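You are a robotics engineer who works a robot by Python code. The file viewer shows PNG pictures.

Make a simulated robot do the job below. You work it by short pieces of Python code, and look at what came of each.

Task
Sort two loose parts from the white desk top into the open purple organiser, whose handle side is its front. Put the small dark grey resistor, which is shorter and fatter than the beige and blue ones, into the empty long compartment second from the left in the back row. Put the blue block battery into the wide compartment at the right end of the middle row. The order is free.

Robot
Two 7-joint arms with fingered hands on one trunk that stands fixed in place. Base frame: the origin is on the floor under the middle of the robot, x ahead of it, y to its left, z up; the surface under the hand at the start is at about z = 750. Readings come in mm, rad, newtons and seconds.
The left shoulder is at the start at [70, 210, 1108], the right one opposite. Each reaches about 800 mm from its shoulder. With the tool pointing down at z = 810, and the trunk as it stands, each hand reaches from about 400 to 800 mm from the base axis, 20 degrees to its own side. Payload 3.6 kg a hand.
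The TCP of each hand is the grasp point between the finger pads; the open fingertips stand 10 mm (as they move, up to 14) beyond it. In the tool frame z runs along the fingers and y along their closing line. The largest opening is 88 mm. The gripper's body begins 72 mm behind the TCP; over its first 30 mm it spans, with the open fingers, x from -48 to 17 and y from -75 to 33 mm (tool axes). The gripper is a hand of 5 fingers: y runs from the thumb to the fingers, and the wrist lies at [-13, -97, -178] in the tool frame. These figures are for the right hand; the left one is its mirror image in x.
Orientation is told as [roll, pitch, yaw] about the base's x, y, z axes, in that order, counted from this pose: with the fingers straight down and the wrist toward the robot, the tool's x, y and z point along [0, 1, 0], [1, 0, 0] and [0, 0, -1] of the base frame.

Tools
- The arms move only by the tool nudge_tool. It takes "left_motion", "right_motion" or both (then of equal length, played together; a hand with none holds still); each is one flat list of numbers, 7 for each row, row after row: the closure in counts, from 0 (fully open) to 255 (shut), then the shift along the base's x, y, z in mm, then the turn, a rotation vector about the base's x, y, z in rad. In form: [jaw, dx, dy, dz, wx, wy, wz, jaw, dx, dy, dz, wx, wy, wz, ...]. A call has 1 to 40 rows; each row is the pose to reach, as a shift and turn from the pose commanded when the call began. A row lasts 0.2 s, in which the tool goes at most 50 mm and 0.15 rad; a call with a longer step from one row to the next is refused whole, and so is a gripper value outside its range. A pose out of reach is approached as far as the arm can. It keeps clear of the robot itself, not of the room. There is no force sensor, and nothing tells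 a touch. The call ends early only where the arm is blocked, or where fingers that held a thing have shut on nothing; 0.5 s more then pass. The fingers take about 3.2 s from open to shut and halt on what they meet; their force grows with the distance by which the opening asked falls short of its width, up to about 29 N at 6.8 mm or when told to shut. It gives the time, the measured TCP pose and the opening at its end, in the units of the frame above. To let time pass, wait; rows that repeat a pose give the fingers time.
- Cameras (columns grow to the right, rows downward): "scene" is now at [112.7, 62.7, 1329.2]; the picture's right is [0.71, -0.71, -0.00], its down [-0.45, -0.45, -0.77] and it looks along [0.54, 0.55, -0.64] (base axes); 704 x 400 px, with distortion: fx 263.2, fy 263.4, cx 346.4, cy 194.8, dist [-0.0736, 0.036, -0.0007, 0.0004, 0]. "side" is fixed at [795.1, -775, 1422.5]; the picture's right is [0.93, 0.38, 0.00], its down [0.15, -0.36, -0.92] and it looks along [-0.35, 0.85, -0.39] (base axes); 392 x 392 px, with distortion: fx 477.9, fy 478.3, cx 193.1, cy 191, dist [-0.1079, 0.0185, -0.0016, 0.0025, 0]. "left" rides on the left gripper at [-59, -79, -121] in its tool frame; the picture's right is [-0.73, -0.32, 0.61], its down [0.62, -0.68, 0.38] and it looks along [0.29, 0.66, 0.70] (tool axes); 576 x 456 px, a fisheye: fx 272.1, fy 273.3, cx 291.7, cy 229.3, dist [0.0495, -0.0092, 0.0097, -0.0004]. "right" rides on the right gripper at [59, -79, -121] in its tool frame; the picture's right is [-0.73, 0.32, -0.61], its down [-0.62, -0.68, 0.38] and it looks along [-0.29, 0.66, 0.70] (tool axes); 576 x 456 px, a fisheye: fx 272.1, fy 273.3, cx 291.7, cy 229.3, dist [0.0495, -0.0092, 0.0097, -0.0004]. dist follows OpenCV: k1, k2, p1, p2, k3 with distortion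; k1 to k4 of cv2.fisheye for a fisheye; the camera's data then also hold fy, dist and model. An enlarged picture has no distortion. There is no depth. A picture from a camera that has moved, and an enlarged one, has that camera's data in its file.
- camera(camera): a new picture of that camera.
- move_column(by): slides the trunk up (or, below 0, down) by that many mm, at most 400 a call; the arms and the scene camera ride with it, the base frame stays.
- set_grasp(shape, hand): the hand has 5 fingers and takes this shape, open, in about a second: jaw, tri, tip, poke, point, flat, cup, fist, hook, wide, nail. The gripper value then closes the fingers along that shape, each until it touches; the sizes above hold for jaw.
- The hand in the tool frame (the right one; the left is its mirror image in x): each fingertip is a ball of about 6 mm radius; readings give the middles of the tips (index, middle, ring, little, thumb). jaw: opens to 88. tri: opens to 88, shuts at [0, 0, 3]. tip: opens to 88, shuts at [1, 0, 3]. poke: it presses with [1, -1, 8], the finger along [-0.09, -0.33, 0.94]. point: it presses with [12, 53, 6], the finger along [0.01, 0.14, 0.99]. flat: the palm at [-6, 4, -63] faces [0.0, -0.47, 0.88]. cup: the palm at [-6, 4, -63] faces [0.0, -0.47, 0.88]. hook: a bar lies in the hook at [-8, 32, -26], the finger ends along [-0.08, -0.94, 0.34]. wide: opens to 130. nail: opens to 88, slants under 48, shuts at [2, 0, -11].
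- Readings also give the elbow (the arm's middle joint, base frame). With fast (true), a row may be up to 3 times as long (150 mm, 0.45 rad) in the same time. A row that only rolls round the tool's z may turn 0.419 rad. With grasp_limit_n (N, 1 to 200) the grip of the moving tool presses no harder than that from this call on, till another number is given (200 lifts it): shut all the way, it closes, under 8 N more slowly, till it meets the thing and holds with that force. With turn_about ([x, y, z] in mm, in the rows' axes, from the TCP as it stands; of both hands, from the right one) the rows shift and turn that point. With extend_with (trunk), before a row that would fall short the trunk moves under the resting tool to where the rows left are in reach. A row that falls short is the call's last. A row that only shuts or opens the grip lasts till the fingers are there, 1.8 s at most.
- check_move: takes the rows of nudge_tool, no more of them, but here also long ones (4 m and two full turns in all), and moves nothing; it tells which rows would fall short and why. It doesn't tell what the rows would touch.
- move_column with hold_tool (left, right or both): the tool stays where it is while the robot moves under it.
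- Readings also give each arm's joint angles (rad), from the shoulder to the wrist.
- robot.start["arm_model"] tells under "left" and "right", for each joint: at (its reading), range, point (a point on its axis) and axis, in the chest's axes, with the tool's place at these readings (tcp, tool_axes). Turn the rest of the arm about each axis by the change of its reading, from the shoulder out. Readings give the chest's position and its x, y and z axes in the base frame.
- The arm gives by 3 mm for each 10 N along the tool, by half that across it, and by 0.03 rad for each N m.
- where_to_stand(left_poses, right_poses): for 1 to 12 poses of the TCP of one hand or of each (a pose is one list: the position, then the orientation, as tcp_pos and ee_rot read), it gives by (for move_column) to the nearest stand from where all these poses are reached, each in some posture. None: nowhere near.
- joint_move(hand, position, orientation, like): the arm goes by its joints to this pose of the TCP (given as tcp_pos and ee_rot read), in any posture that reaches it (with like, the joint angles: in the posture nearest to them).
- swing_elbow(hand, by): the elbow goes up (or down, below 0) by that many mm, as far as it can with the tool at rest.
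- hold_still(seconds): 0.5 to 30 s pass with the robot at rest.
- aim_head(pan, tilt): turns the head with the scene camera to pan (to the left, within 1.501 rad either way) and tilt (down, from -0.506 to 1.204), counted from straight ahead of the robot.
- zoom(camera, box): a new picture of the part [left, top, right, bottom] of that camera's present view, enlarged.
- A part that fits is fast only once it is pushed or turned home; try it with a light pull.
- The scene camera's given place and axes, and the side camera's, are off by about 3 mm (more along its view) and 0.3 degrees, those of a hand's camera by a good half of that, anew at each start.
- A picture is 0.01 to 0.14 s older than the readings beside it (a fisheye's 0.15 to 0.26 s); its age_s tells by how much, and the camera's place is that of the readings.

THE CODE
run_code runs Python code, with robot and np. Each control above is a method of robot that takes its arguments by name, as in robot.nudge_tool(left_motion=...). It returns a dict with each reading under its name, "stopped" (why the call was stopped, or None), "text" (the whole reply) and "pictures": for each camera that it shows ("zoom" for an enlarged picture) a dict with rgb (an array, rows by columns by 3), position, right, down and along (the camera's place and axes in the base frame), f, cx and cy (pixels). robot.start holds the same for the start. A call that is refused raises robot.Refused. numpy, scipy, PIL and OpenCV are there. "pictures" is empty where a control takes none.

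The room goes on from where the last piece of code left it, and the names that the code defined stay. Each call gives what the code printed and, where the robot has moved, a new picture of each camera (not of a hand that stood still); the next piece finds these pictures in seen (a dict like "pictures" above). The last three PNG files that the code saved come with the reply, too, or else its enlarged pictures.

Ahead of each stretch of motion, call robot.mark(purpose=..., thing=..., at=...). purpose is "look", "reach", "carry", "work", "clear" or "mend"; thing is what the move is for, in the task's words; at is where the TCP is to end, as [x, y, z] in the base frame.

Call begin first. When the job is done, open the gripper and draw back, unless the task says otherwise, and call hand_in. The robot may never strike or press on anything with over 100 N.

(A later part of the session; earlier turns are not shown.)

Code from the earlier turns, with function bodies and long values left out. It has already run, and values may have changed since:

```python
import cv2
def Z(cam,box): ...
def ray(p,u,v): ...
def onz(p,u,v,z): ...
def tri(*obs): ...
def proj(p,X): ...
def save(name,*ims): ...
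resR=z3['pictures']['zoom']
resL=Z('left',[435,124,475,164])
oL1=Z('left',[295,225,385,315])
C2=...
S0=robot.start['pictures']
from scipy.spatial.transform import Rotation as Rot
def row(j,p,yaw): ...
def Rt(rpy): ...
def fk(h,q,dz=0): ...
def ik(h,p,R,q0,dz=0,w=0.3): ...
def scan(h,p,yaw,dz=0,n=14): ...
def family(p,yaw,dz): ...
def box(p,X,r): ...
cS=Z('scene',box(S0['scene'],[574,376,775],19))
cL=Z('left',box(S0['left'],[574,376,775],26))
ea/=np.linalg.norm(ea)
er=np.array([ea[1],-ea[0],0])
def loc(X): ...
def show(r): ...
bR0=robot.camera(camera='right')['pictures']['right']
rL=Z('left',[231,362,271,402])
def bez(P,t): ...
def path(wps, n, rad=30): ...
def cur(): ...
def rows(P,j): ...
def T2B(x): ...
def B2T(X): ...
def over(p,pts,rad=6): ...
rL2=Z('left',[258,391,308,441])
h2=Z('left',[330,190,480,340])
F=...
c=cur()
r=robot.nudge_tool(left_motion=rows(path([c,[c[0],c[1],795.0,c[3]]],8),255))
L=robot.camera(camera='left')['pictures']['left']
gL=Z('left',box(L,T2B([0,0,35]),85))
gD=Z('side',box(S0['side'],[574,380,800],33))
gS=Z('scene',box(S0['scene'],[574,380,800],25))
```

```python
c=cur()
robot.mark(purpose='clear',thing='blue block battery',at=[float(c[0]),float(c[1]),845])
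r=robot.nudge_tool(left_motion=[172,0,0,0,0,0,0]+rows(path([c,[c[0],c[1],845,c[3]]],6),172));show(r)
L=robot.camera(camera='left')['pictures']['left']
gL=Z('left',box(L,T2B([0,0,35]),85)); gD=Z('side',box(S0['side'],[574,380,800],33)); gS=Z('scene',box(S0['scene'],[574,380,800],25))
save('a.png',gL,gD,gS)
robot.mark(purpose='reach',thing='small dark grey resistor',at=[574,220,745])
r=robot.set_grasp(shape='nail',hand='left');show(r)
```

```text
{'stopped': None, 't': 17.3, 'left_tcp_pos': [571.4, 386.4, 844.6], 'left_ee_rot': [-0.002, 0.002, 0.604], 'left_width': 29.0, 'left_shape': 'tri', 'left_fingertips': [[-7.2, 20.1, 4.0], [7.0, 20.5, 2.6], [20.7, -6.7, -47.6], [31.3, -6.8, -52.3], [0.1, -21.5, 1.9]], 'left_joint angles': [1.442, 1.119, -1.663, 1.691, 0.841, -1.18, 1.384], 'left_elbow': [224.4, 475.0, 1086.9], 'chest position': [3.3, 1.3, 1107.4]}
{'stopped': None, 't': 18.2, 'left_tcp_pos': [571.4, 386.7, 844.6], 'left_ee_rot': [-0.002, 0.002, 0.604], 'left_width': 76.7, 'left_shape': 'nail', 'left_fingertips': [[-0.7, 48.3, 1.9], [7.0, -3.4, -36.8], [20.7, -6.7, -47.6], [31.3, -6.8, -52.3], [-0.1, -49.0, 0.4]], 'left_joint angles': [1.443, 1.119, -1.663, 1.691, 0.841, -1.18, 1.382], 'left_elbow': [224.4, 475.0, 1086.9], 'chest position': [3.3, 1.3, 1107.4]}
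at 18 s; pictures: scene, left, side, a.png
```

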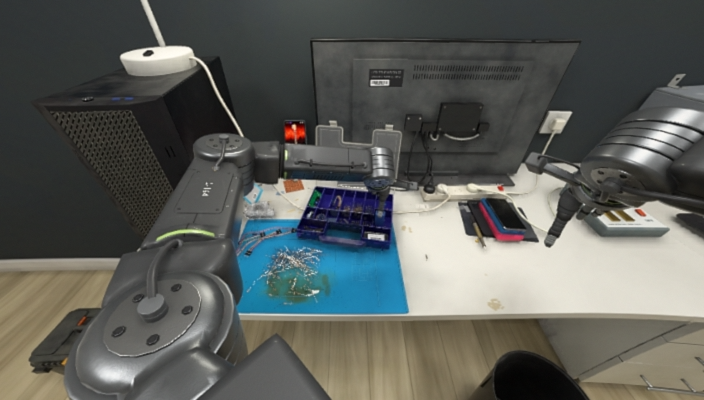

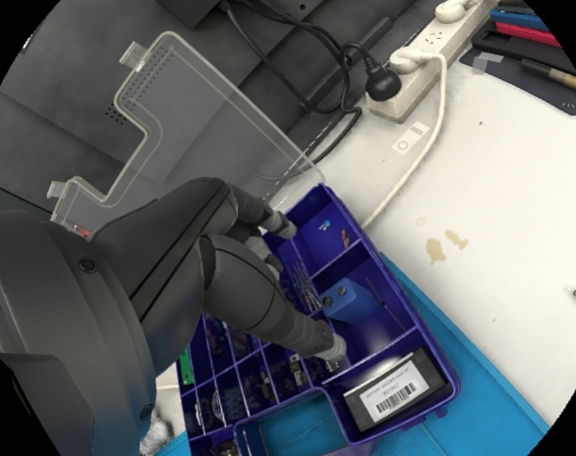

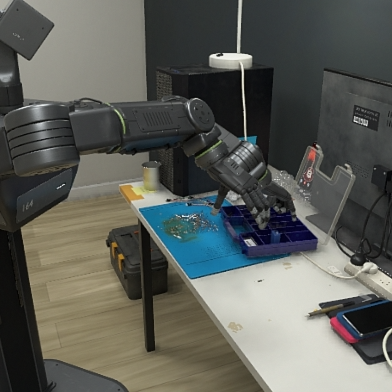

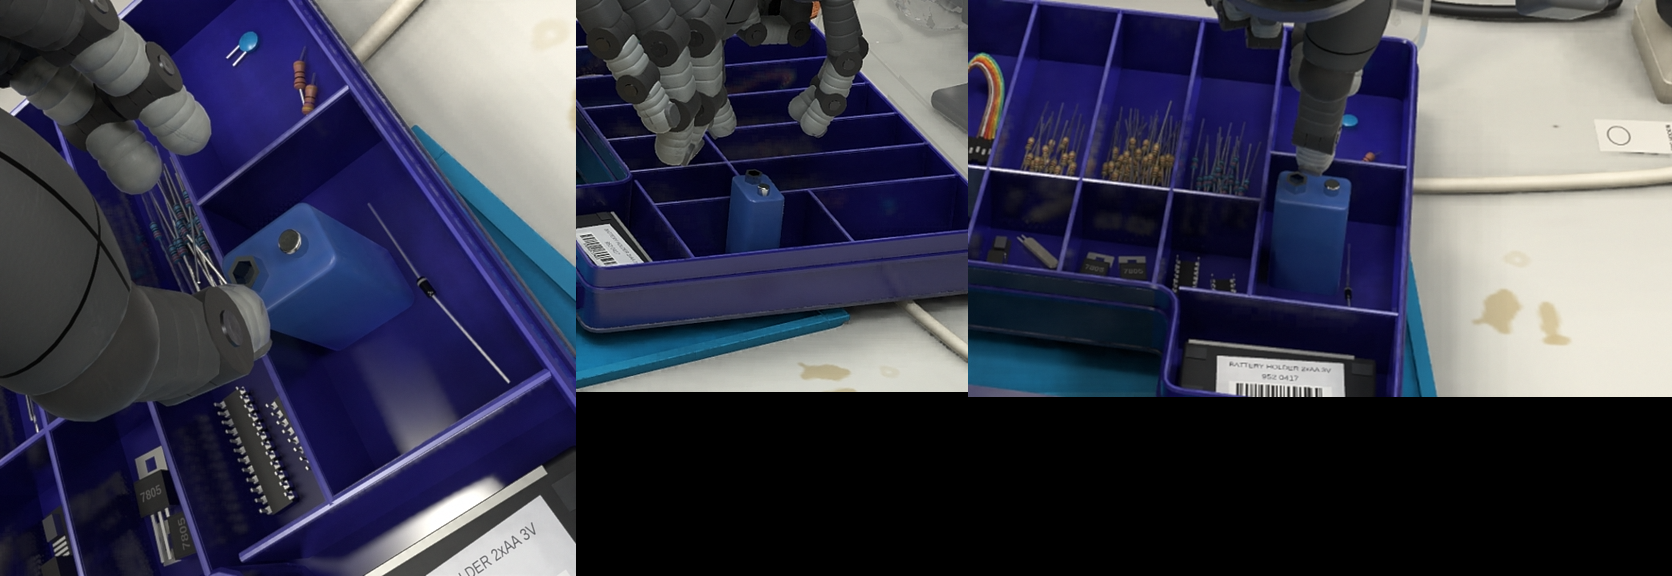

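```python
o=[(resL,972-704,298),(resR,328,280),(rL,852-576,286),(rL2,851-576,253)]
print(tri(*o),tri(o[0],o[2],o[3]),onz(*o[3],752))
e1=onz(rL2,893-576,201,752);e2=onz(rL2,811-576,305,752);print(e1,e2,np.linalg.norm(e1-e2),np.degrees(np.arctan2(*(e2-e1)[[1,0]])))
print(onz(rL2,976-576,160,752),onz(rL2,760-576,413,752),'dia',47/rL2['f']*np.linalg.norm(e1-rL2['position']))
chk=Z('right',[30,205,90,265]); g=chk['rgb'].mean(2)<120; yy,xx=np.nonzero(g); print(xx.mean(),yy.mean(),onz(chk,xx.mean(),yy.mean(),752))
c=cur()
P=path([c,[573.5,220,825,-44],[573.5,220,770,-44]],19,rad=30); print(np.abs(np.diff(P,axis=0)).max(0))
m=rows(P,210);t=robot.check_move(left_motion=m)['text'];print(t)
if 'every row' in t and abs(xx.mean()-328)<20:
    r=robot.nudge_tool(left_motion=m);show(r)
    L=robot.camera(camera='left')['pictures']['left']
    gL=Z('left',box(L,T2B([0,0,5]),50)); gD=Z('side',box(S0['side'],[574,220,770],22)); gS=Z('scene',box(S0['scene'],[574,220,770],15)); gR=Z('right',box(bR0,[574,220,770],28))
    tips=T2B(r['left_fingertips'])[[0,4]]
    save('a.png',over(gL,tips),over(gR,tips));save('b.png',over(gS,tips),over(gD,tips))
```

```text
(array([573.4, 220. , 749.4]), [0.7, 1.6, 2.1, 1.7]) (array([573.8, 219.5, 748.5]), [0.7, 2.0, 1.5]) [569.0963151  218.80527859 752.        ]
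[565.10769903 215.05930086 752.        ] [572.90396502 222.54314583 752.        ] 10.806928286639973 43.82867917710031
[557.20086025 211.58184513 752.        ] [577.55397919 229.82513678 752.        ] dia 4.573843690979104
326.64328485885375 274.5526090675791 [573.7823413  221.16593399 752.        ]
[ 0.22234639 17.65006831 12.60916429  8.32281198]
every row is in reach
left fingertips at the last pose, as now bent (base frame): [[609.0, 184.0, 769.0], [577.0, 227.0, 810.0], [584.0, 239.0, 818.0], [591.0, 247.0, 823.0], [538.0, 254.0, 770.0]]
{'stopped': None, 't': 24.5, 'left_tcp_pos': [573.7, 220.1, 771.0], 'left_ee_rot': [0.0, 0.001, -0.764], 'left_width': 16.7, 'left_shape': 'nail', 'left_fingertips': [[-1.8, 14.1, -11.0], [6.9, -3.1, -40.0], [20.8, -6.0, -46.0], [31.0, -7.2, -51.1], [-2.3, -15.1, -12.4]], 'left_joint angles': [1.323, 0.909, -1.71, 1.515, 1.559, -0.59, -0.208], 'left_elbow': [275.8, 433.3, 1050.7], 'chest position': [3.5, 1.0, 1107.9]}
at 25 s; pictures: scene, left, side, a.png, b.png
```

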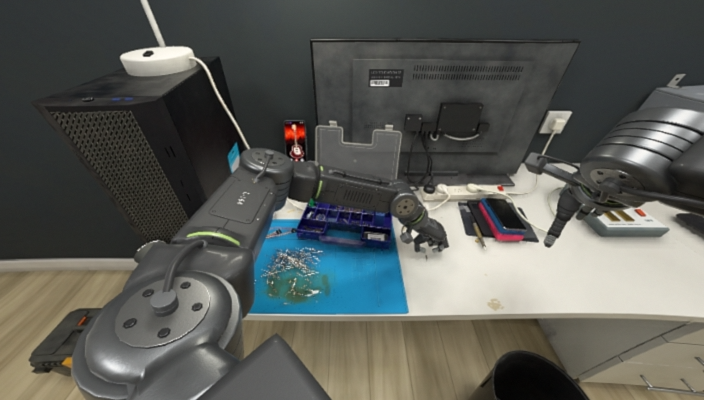

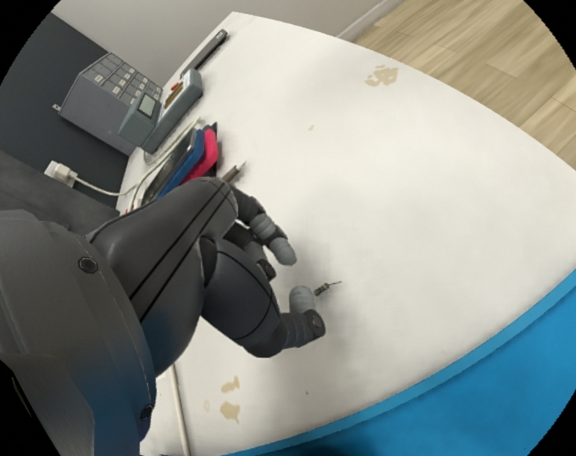

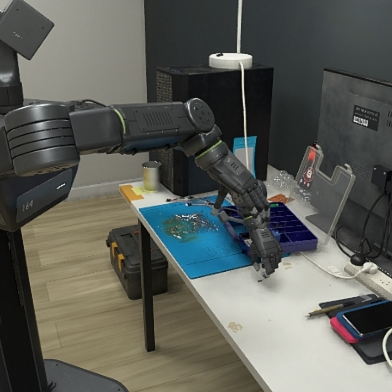

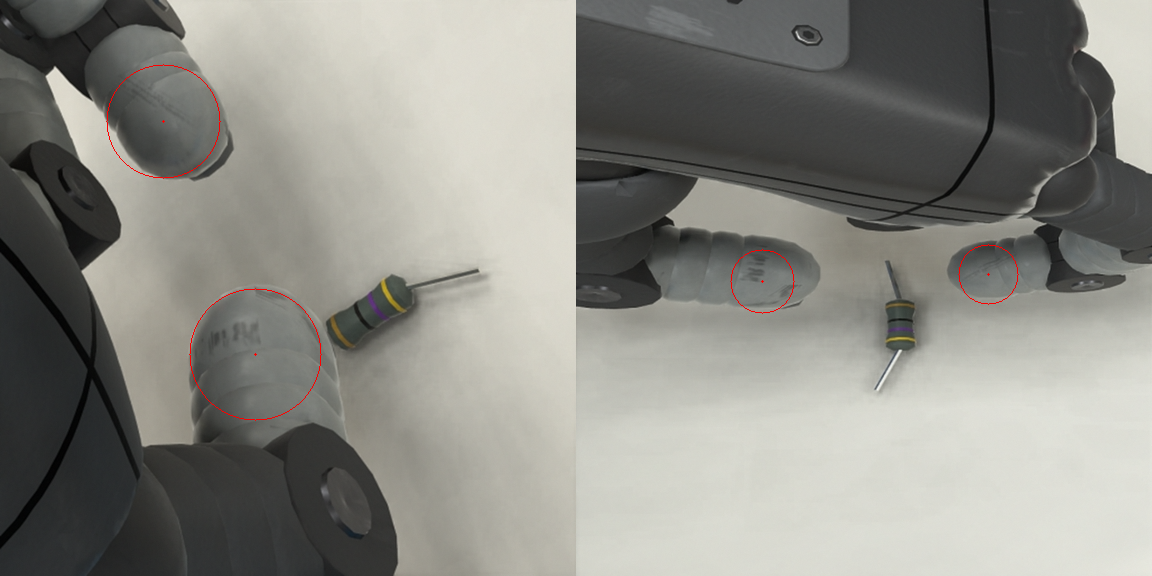

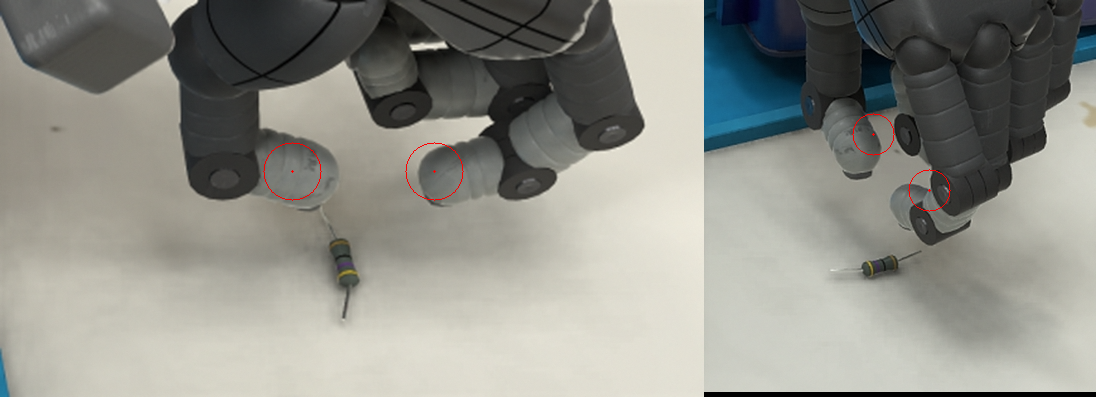

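```python
ob={'res':[(gL,372,311),(gR,901-576,324),(gS,344,263),(gD,880-704,266)],
'th':[(gL,260,352),(gR,785-576,273),(gS,308,175),(gD,857-704,153)],
'ix':[(gL,170,122),(gR,978-576,270),(gS,448,174),(gD,912-704,205)]}
for sel in ([0,1,2,3],[0,1,2],[1,2,3],[0,1],[1,3],[2,3]):
    X={k:tri(*[o[i] for i in sel])[0] for k,o in ob.items()}
    print(sel,{k:B2T(v).tolist() for k,v in X.items()},'res-mid',(B2T(X['res'])-(B2T(X['th'])+B2T(X['ix']))/2).round(1))
print('nail th',B2T(tri((gS,312,208),(gD,858-704,178))[0]),'nail ix',B2T(tri((gS,434,204),(gL,212,170))[0]),B2T(tri((gS,344,263),(gL,372,311))[0]))
for p,a_,b_ in [(gL,(407,288),(335,334)),(gR,(901-576,349),(901-576,300)),(gS,(349,286),(339,240))]:
    d=onz(p,*b_,751)-onz(p,*a_,751);print(np.degrees(np.arctan2(d[1],d[0])))
gD2=Z('side',box(S0['side'],[572,220,768],16));save('a.png',cv2.resize(gD2['rgb'],None,fx=2,fy=2,interpolation=cv2.INTER_CUBIC))
```

```text
[0, 1, 2, 3] {'res': [-2.1, -0.2, 20.1], 'th': [-3.0, -13.2, -10.1], 'ix': [-3.2, 14.3, -9.8]} res-mid [ 1.  -0.8 30. ]
[0, 1, 2] {'res': [-0.6, 0.3, 19.7], 'th': [-0.2, -12.0, -8.6], 'ix': [-2.4, 14.2, -11.6]} res-mid [ 0.7 -0.8 29.8]
[1, 2, 3] {'res': [-2.9, 0.2, 19.4], 'th': [-4.0, -12.6, -10.9], 'ix': [-3.8, 14.5, -10.1]} res-mid [ 1.  -0.8 29.9]
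[0, 1] {'res': [-0.1, -0.5, 20.0], 'th': [0.2, -12.7, -8.1], 'ix': [-2.0, 12.9, -11.7]} res-mid [ 0.8 -0.6 29.9]
[1, 3] {'res': [-1.7, -1.9, 22.7], 'th': [-3.6, -13.9, -8.7], 'ix': [-2.0, 11.6, -5.8]} res-mid [ 1.1 -0.7 30. ]
[2, 3] {'res': [-5.3, 1.0, 19.0], 'th': [-6.5, -12.5, -11.1], 'ix': [-6.1, 15.9, -10.5]} res-mid [ 1.  -0.7 29.8]
nail th [ -7.6 -10.6  -3.5] nail ix [ 4.9 20.1  8.7] [ 1.1  2.6 23.9]
42.4909824114547
44.7772349471449
41.73479286012301
at 25 s; pictures: a.png
```

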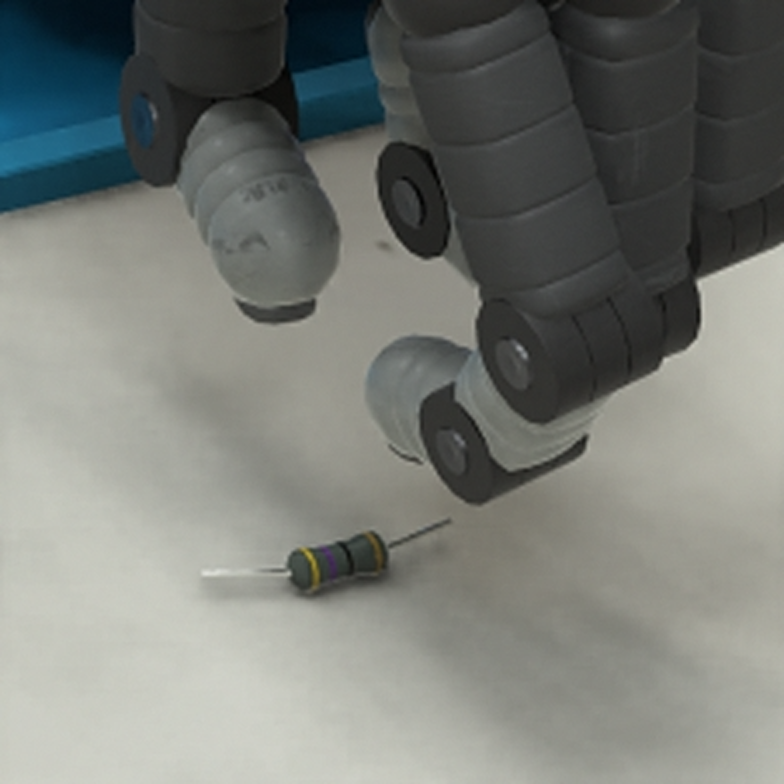

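```python
c=cur()
r=robot.nudge_tool(left_motion=rows(path([c,c+[0.1,1.1,-24.6,-2.5]],6),210));show(r)
def look(X):
    global L,gL,gD,gS,gR
    L=robot.camera(camera='left')['pictures']['left']
    gL=Z('left',box(L,T2B([0,0,-5]),45)); gD=Z('side',box(S0['side'],X,18)); gS=Z('scene',box(S0['scene'],X,13)); gR=Z('right',box(bR0,X,24))
    save('a.png',gL,gR);save('b.png',gS,gD)
look([573,220,757])
```

```text
{'stopped': None, 't': 26.2, 'left_tcp_pos': [574.3, 220.1, 747.4], 'left_ee_rot': [-0.001, 0.003, -0.811], 'left_width': 16.7, 'left_shape': 'nail', 'left_fingertips': [[-1.8, 14.1, -11.0], [6.9, -3.1, -40.0], [20.8, -6.0, -46.0], [31.0, -7.2, -51.1], [-2.3, -15.1, -12.4]], 'left_joint angles': [1.283, 0.876, -1.724, 1.443, 1.653, -0.553, -0.358], 'left_elbow': [279.8, 427.1, 1042.8], 'chest position': [3.5, 1.0, 1107.3]}
at 26 s; pictures: scene, left, side, a.png, b.png
```

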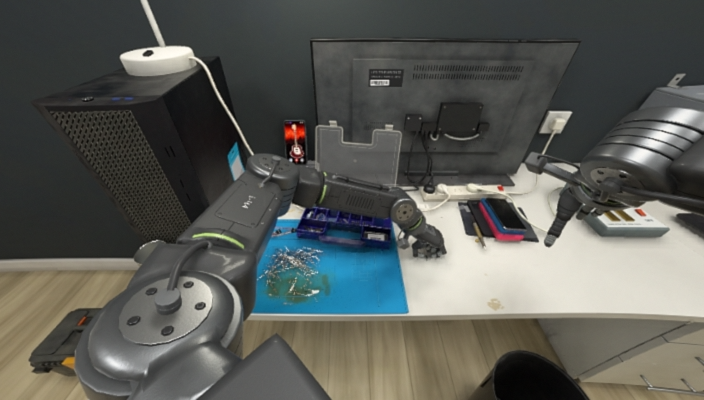

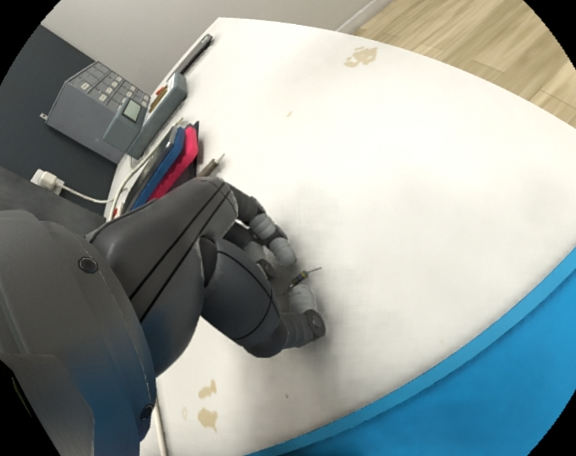

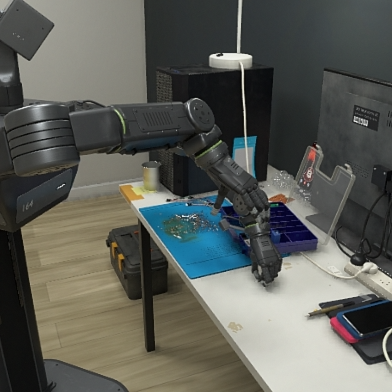

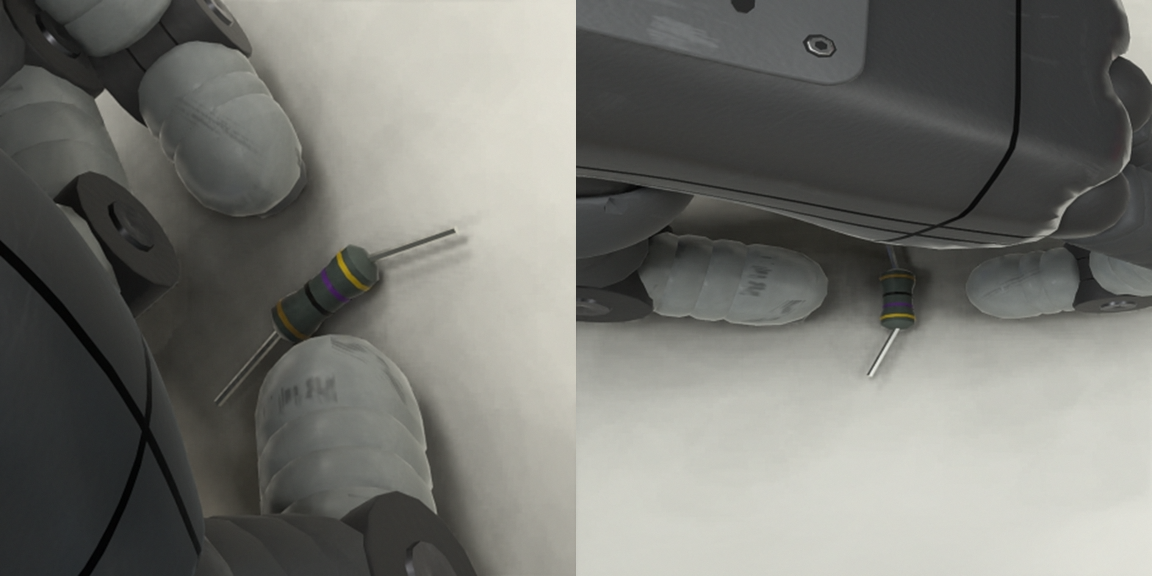

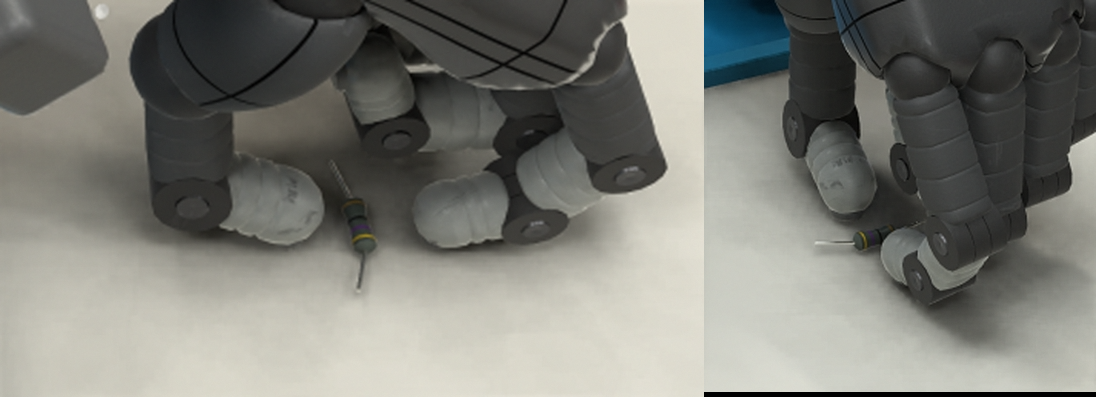

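```python
r=robot.nudge_tool(left_motion=[210,-.2,.2,-1.5,0,0,0]+[255,-.2,.2,-1.5,0,0,0],grasp_limit_n=5);show(r)
look([573,220,757])
```

```text
{'stopped': None, 't': 28.2, 'left_tcp_pos': [574.6, 220.9, 744.9], 'left_ee_rot': [-0.001, 0.003, -0.811], 'left_width': 0.7, 'left_shape': 'nail', 'left_fingertips': [[-4.1, 5.0, -10.2], [6.6, -3.3, -45.3], [21.1, -6.1, -50.3], [30.8, -6.7, -54.6], [-2.6, -8.6, -12.2]], 'left_joint angles': [1.279, 0.878, -1.723, 1.442, 1.655, -0.553, -0.361], 'left_elbow': [279.8, 427.1, 1042.8], 'chest position': [3.4, 0.9, 1107.3]}
at 28 s; pictures: scene, left, side, a.png, b.png
```

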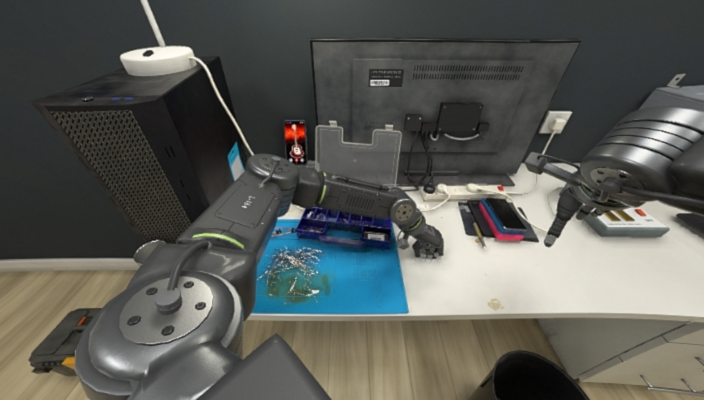

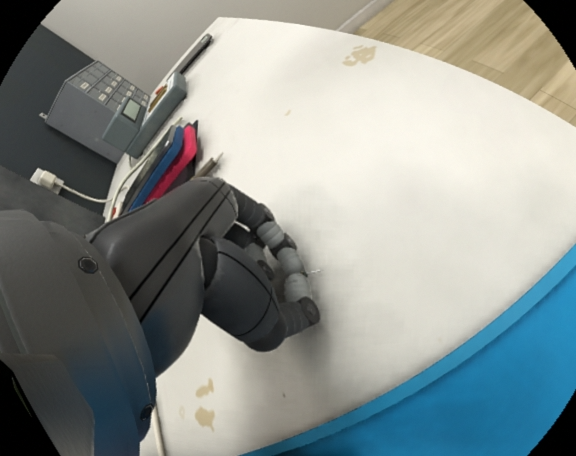

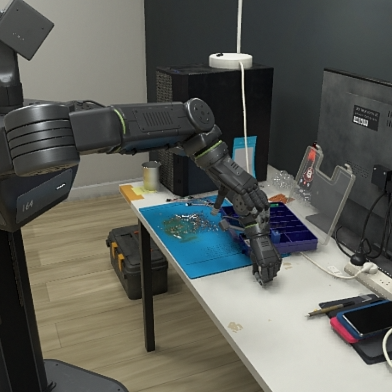

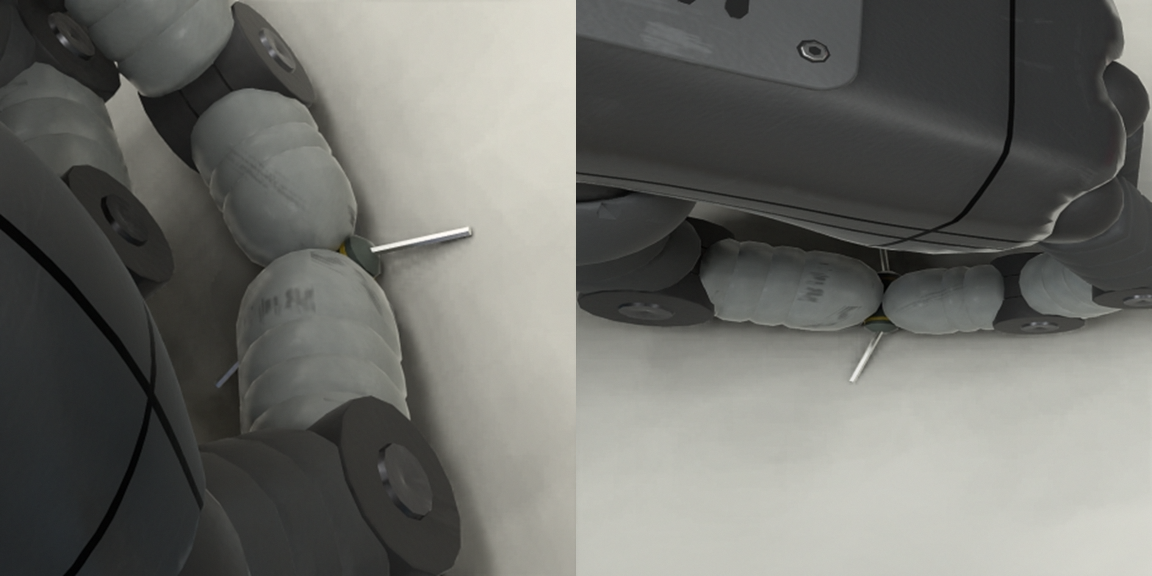

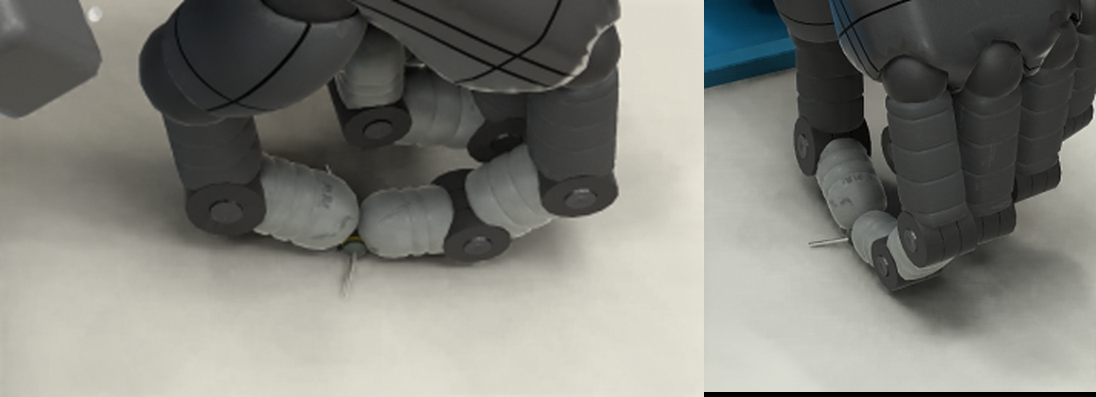

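```python
zres=745.5
robot.mark(purpose='carry',thing='small dark grey resistor',at=[517,559,765])
r=robot.nudge_tool(left_motion=sum([[255,0,0,z,0,0,0] for z in (5,13,21,29)],[]));show(r)
look([573,220,775])
```

```text
{'stopped': None, 't': 29.5, 'left_tcp_pos': [574.1, 221.1, 773.6], 'left_ee_rot': [-0.001, 0.001, -0.811], 'left_width': 0.5, 'left_shape': 'nail', 'left_fingertips': [[-4.1, 5.0, -10.2], [8.2, -2.1, -47.5], [21.6, -3.5, -54.0], [31.0, -6.2, -58.2], [-1.3, -6.6, -11.6]], 'left_joint angles': [1.328, 0.909, -1.707, 1.497, 1.637, -0.607, -0.318], 'left_elbow': [276.3, 435.8, 1051.6], 'chest position': [3.5, 1.0, 1107.3]}
at 30 s; pictures: scene, left, side, a.png, b.png
```

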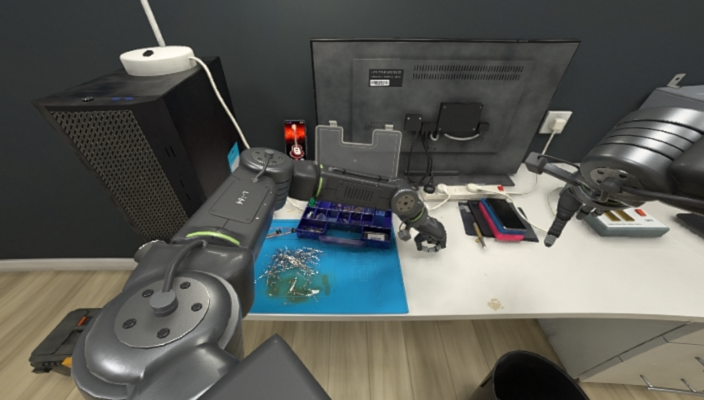

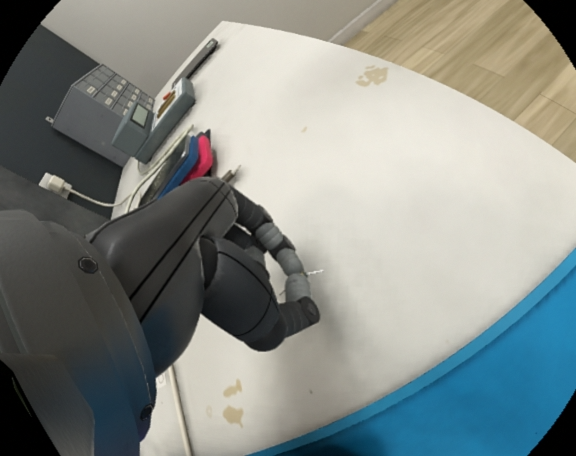

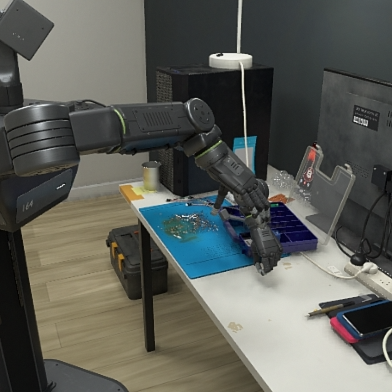

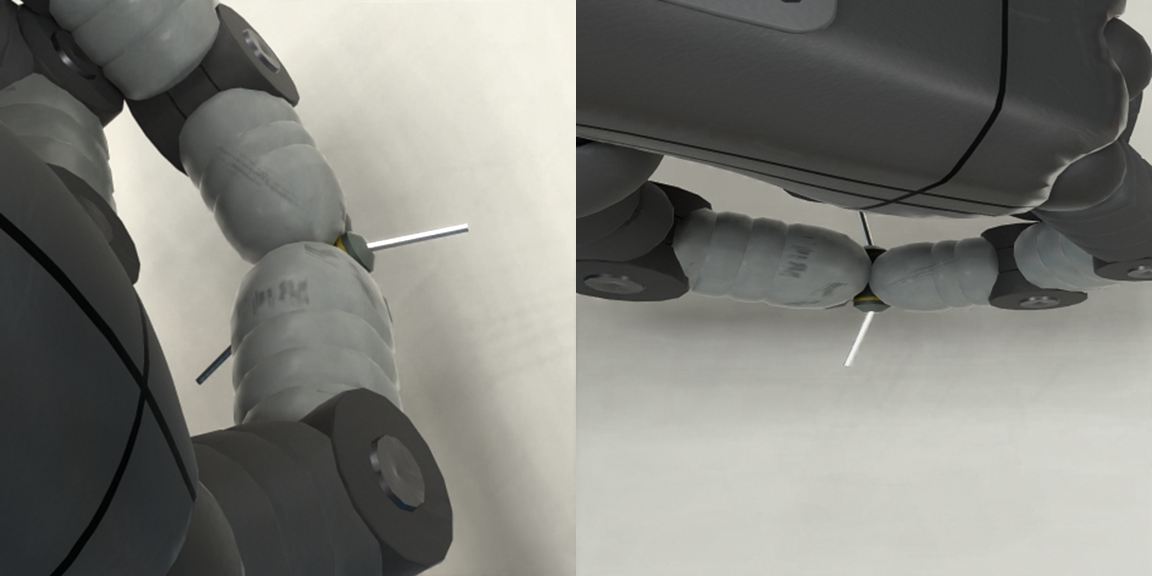

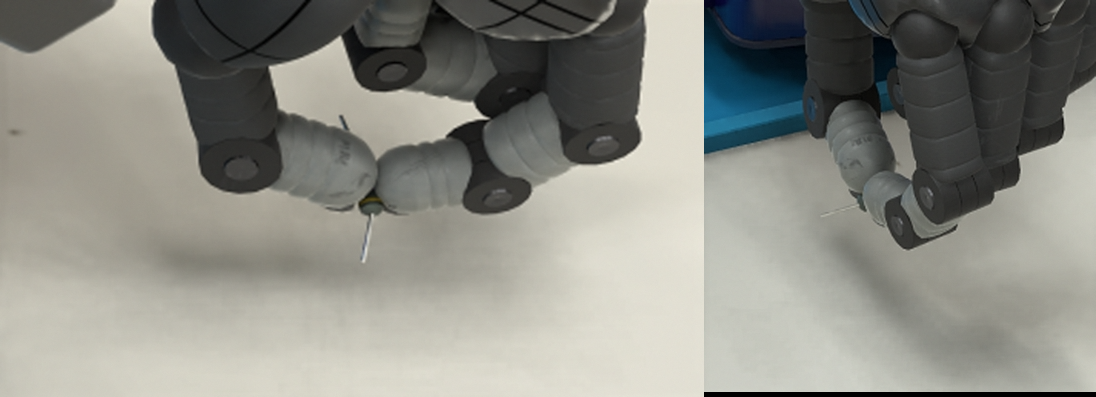

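```python
def onx(p,u,v,x):
    o,d=ray(p,u,v);R=Rt(r['left_ee_rot']);o=(o-r['left_tcp_pos'])@R;d=d@R
    return (o+d*(x-o[0])/d[0]).round(1)
def TT(*o): X,e=tri(*o); return B2T(X).tolist(),e
print('lead near',TT((gL,467,228),(gR,848-576,364),(gS,364,261)),TT((gL,467,228),(gR,848-576,364),(gS,364,261),(gD,821-704,215)))
print('end near',TT((gL,368,246),(gR,870-576,311),(gS,371,213)))
print('lead far',TT((gL,198,382),(gS,342,116)),TT((gL,467,228),(gS,364,261)))
print('th ball',TT((gL,311,315),(gR,832-576,270),(gS,342,173)),'ix ball',TT((gL,278,205),(gR,905-576,278),(gS,406,178)))
print('th IP',TT((gL,394,452),(gR,612-576,282),(gS,238,168)),'ix DIP',TT((gL,262,48),(gR,1039-576,302),(gS,497,196),(gD,899-704,228)),'ix PIP',TT((gR,1141-576,272),(gS,601,147),(gD,927-704,195)))
print('mid DIP face',TT((gS,391,72),(gD,893-704,78)),onx(gS,391,72,0),'mid PIP face',onx(gS,515,101,1))
w=Z('side',box(S0['side'],[580,215,795],22)); w2=Z('scene',box(S0['scene'],[578,218,790],16))
save('a.png',cv2.resize(w['rgb'],None,fx=2,fy=2,interpolation=cv2.INTER_CUBIC),w2)
```

```text
lead near ([-15.4, -3.6, -2.3], [1.3, 1.1, 1.8]) ([-16.9, -4.0, -1.9], [1.3, 2.4, 2.5, 4.6])
end near ([-7.5, -1.1, -5.4], [1.3, 1.1, 1.6])
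lead far ([15.9, 0.6, -1.9], [1.1, 1.1]) ([-14.0, -1.8, 0.9], [1.3, 1.3])
th ball ([-1.3, -5.2, -8.5], [1.2, 1.0, 1.4]) ix ball ([-4.4, 3.8, -11.8], [1.3, 1.5, 2.1])
th IP ([-8.3, -25.9, -18.6], [1.0, 1.4, 0.8]) ix DIP ([-10.0, 18.9, -10.9], [0.9, 2.3, 2.7, 4.6]) ix PIP ([-12.5, 32.5, -28.5], [2.8, 2.0, 4.0])
mid DIP face ([-4.6, -1.5, -36.4], [2.2, 2.2]) [  0.   -0.2 -34.4] mid PIP face [  1.   23.1 -26.3]
at 30 s; pictures: a.png
```

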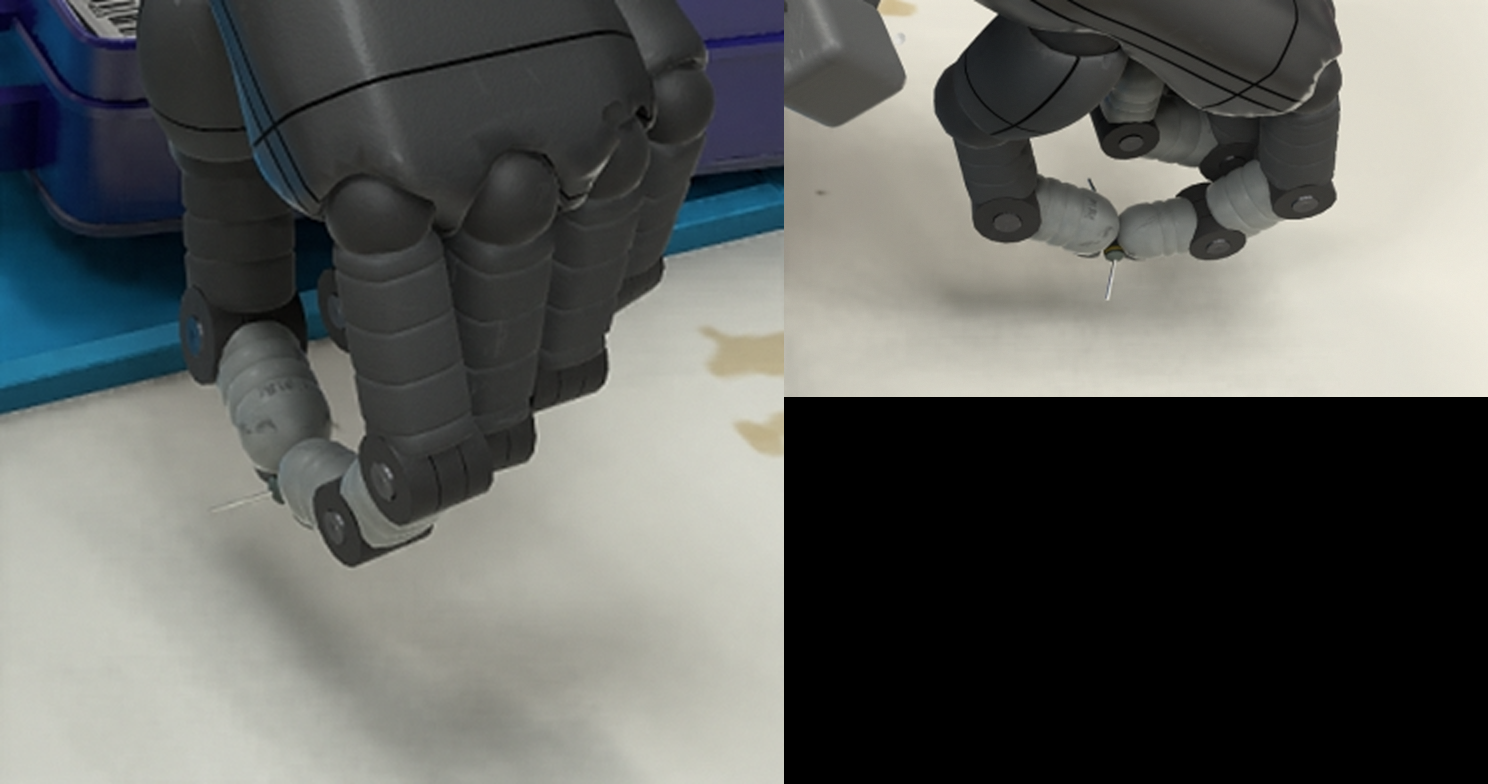

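```python
Lc=[(160,376),(220,365),(268,349),(300,333),(322,322),(340,301)]
Sc=np.array([(222,100),(240,134),(250,152),(266,173),(282,194),(302,209)],float)
Sd=np.vstack([np.linspace(Sc[i],Sc[i+1],30) for i in range(5)])
for u,v in Lc:
    best=min((tri((S0['left'],u,v),(S0['scene'],*s)) for s in Sd),key=lambda t:t[1][0]);print(best)
c2=np.mean([c[0] for c in C2],0); print(c2)
resT=np.array([-1.2,-1,-5.])
Rg=Rt(np.radians([7,-10,35]))
def rowsR(P,Rg,j):
    # P[:,3] runs from 0 to its last value: share of the turn
    rv=Rot.from_matrix(Rg@Rt(r['left_ee_rot']).T).as_rotvec();c=cur();m=[]
    for p in P: m+=[float(j),*map(float,(p-c)[:3]),*map(float,rv*p[3]/P[-1,3])]
    return m
hov=np.array([519.8,561.3,815])+ea*6-Rg@resT; print(hov)
c=cur()
P=path([[*c[:3],0],[570,250,850,10],[hov[0],hov[1]-8,850,82],[*hov,82]],28,rad=40);print(np.abs(np.diff(P,axis=0)).max(0))
m=rowsR(P,Rg,255);print(robot.check_move(left_motion=m)['text'])
q,e=ik('left',hov,Rg,np.array(r['left_joint angles']),w=np.array([.05,.05,3,.05,.05,.05,.05]));print(q.round(2),e,fk('left',q)[2].round(0))
```

```text
(array([403.7, 850.7, 990.7]), [0.1, 0.1])
(array([418.6, 811.9, 886. ]), [0.1, 0.1])
(array([403.6, 703.5, 871.2]), [0.0, 0.0])
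(array([445. , 699.8, 761.6]), [0.1, 0.1])
(array([422.5, 626.3, 801.2]), [0.2, 0.2])
(array([445.2, 589.4, 772.4]), [3.7, 3.7])
[521.05  561.6   786.725]
[525.18802541 567.24083049 810.4303339 ]
[ 3.66141028 25.26685261 12.23782653  5.88283696]
every row is in reach
left fingertips at the last pose, as now bent (base frame): [[531.0, 564.0, 822.0], [516.0, 562.0, 858.0], [506.0, 571.0, 865.0], [498.0, 577.0, 870.0], [520.0, 559.0, 821.0]]
[ 1.31  1.36 -1.71  1.52  0.62 -0.83  1.27] 4.8991955745752965e-05 [[  70.  142. 1108.]
 [  70.  209. 1108.]
 [  88.  300. 1103.]
 [ 157.  504. 1081.]
 [ 246.  518. 1044.]
 [ 427.  487.  969.]
 [ 457.  515.  932.]]
at 30 s; pictures: scene, side
```

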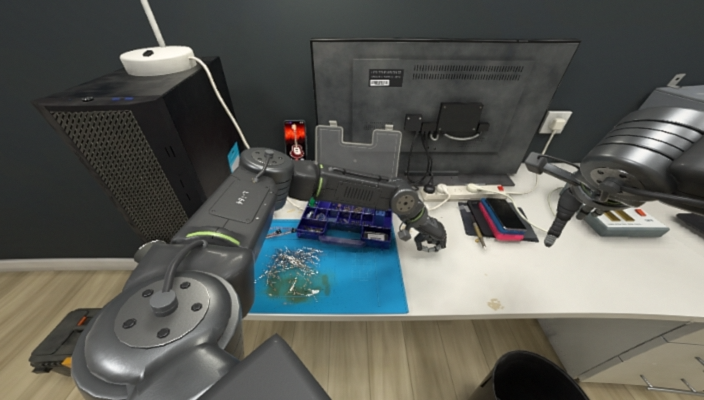

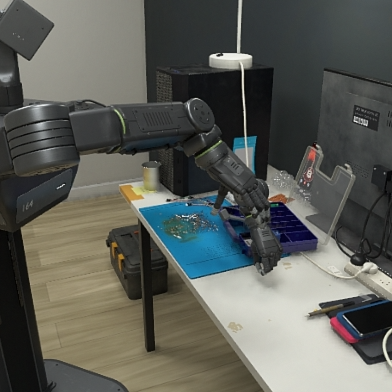

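```python
robot.mark(purpose='carry',thing='small dark grey resistor',at=[525,567,762])
r=robot.nudge_tool(left_motion=m);show(r)
def look2():
    global L,gL,gD,gS
    L=robot.camera(camera='left')['pictures']['left']
    gL=Z('left',box(L,[521,561,795],95)); gD=Z('side',box(S0['side'],[521,561,800],28)); gS=Z('scene',box(S0['scene'],[521,561,795],20))
    save('a.png',cv2.resize(gL['rgb'],None,fx=2,fy=2,interpolation=cv2.INTER_CUBIC));save('b.png',gS,gD)
look2()
```

```text
{'stopped': None, 't': 35.5, 'left_tcp_pos': [525.2, 567.1, 810.7], 'left_ee_rot': [0.126, -0.174, 0.605], 'left_width': 0.4, 'left_shape': 'nail', 'left_fingertips': [[-4.1, 5.0, -10.2], [8.2, -2.1, -47.5], [21.6, -3.5, -54.0], [31.0, -6.2, -58.2], [-1.3, -6.6, -11.6]], 'left_joint angles': [1.367, 1.375, -1.765, 1.545, 0.621, -0.834, 1.278], 'left_elbow': [152.6, 504.5, 1081.8], 'chest position': [5.2, 2.2, 1107.3]}
at 35 s; pictures: scene, left, side, a.png, b.png
```

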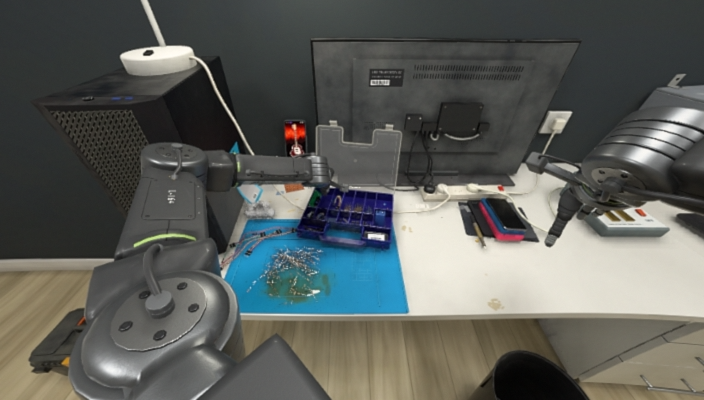

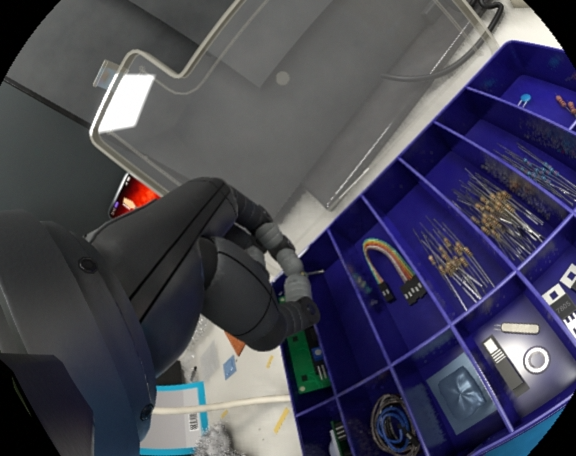

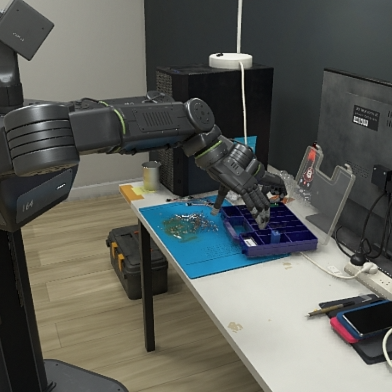

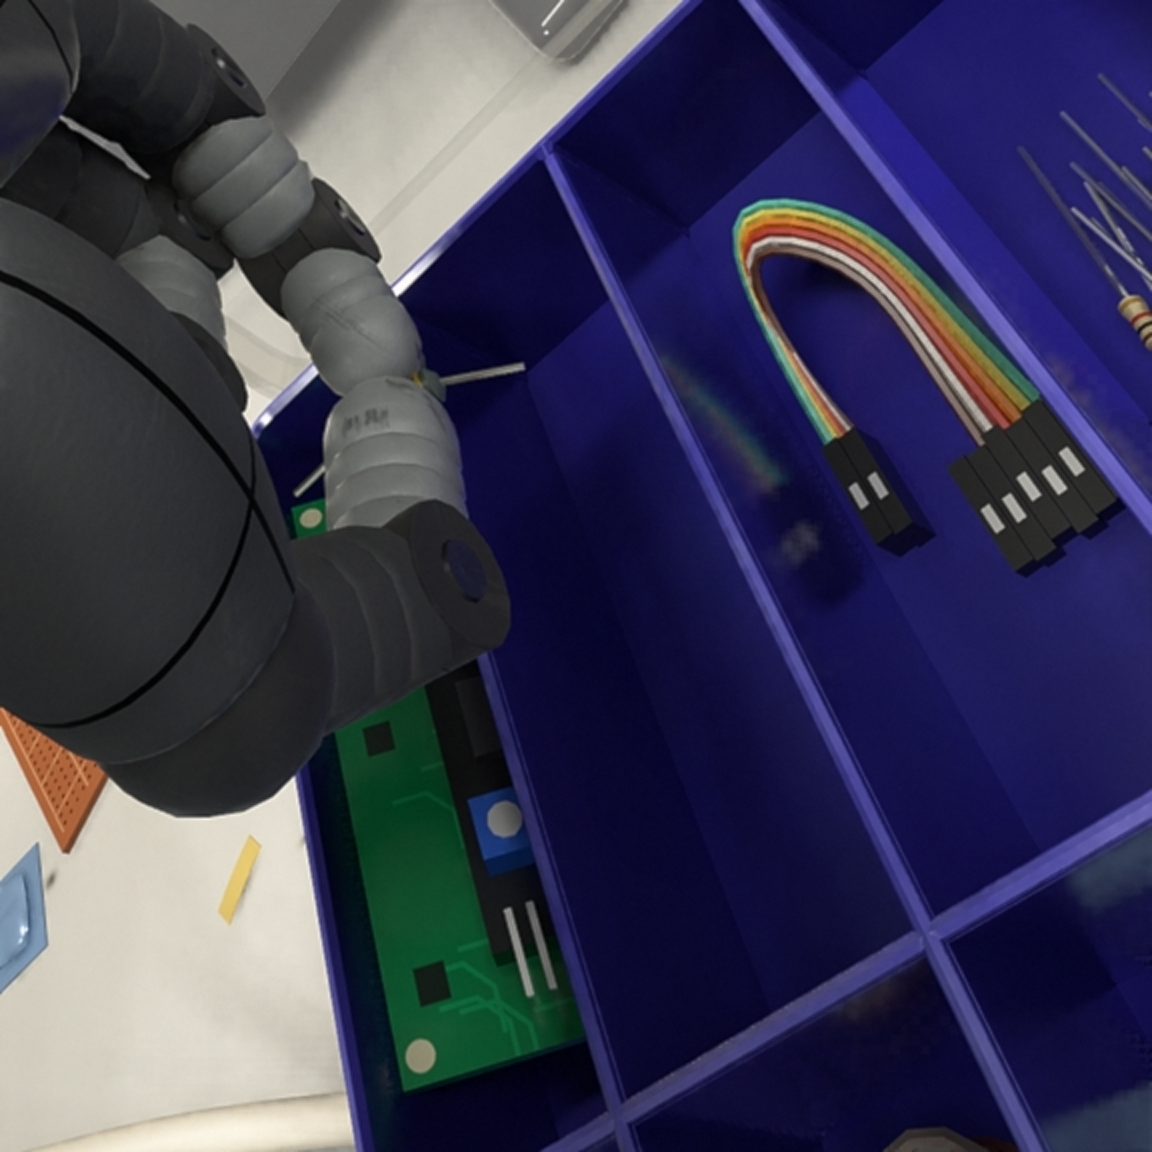

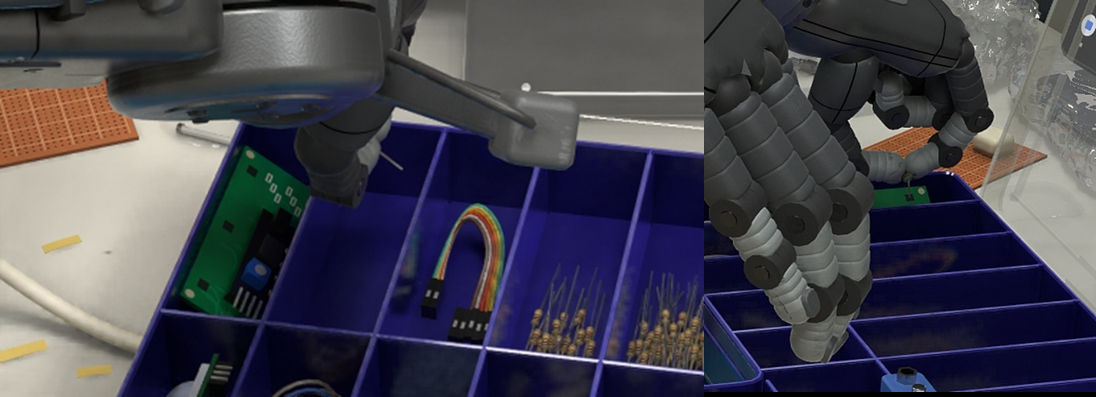

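```python
FR=tri((gL,929/2,933/2),(gS,374,335));FL=tri((gL,620/2,1118/2),(gS,261,322));BR=tri((gL,545/2,149/2),(gS,445,127))
LD=tri((gL,524/2,367/2),(gS,402,169));
print(FR,FL,BR,LD)
e1=BR[0]-FR[0];e1[2]=0;e1/=np.linalg.norm(e1);e2=np.array([e1[1],-e1[0],0]);o2=(FR[0]+FL[0])/2+e1*52
def loc2(X): X=np.array(X)-o2; return np.array([X@e1,X@e2,X[2]]).round(1)
print(np.degrees(np.arctan2(e1[1],e1[0])),o2)
for n,X in (('FR',FR),('FL',FL),('BR',BR),('lead',LD)): print(n,loc2(X[0]))
print('lead in tool',B2T(LD[0]),'res by kin',loc2(T2B(resT)))
# far lead: on its ray, 28 mm from the near one
o,d=ray(gL,295/2,494/2)
for Lr in (27.5,28.5):
    s=np.linspace(140,220,801);X=o+s[:,None]*d;dd=np.linalg.norm(X-LD[0],axis=1);i=np.argmin(dd);k=i+np.argmin(abs(dd[i:]-Lr));print('far lead',loc2(X[k]),B2T(X[k]))
print('floor BL',loc2(onz(gL,526/2,372/2,o2[2]-30.5)))
print(tri((gL,929/2,933/2),(oL1,1088-704,215)),tri((gL,545/2,149/2),(oL1,829-704,131)))
```

```text
(array([488.6, 517.2, 788.8]), [0.2, 0.2]) (array([468.3, 546.1, 788.4]), [0.1, 0.1]) (array([568. , 569.9, 795.1]), [0.8, 0.8]) (array([530.5, 549.2, 811.6]), [0.1, 0.1])
33.57334171057651 [521.77528875 560.4062055  788.6       ]
FR [-51.5  17.7   0.2]
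FL [-52.5 -17.7  -0.2]
BR [43.8 17.7  6.5]
lead [ 1.1 14.2 23. ]
lead in tool [-17.4  -5.6  -4.1] res by kin [ 4.8 -1.8 26.7]
far lead [  0.2 -11.8  32. ] [ 9.5 -4.4 -9.7]
far lead [  1.9 -13.4  30.4] [10.8 -3.  -7.6]
floor BL [ 49.9 -18.4 -30.5]
(array([488.3, 517.8, 787.3]), [0.5, 0.5]) (array([572.5, 576.9, 787.1]), [0.3, 0.3])
at 35 s; pictures: none, as the robot has not moved
```

```python
c=cur();d=-er*0.9
r=robot.nudge_tool(left_motion=rows(path([c,c+[d[0],d[1],-12,0],c+[d[0],d[1],-38,0]],7,rad=6),255));show(r)
look2()
```

```text
{'stopped': None, 't': 37.4, 'left_tcp_pos': [524.4, 568.0, 771.9], 'left_ee_rot': [0.125, -0.174, 0.605], 'left_width': 0.4, 'left_shape': 'nail', 'left_fingertips': [[-4.1, 5.0, -10.2], [8.2, -2.1, -47.5], [21.6, -3.5, -54.0], [31.0, -6.2, -58.2], [-1.3, -6.6, -11.6]], 'left_joint angles': [1.279, 1.326, -1.778, 1.482, 0.543, -0.768, 1.386], 'left_elbow': [165.9, 500.9, 1070.7], 'chest position': [5.2, 2.2, 1107.3]}
at 37 s; pictures: scene, left, side, a.png, b.png
```

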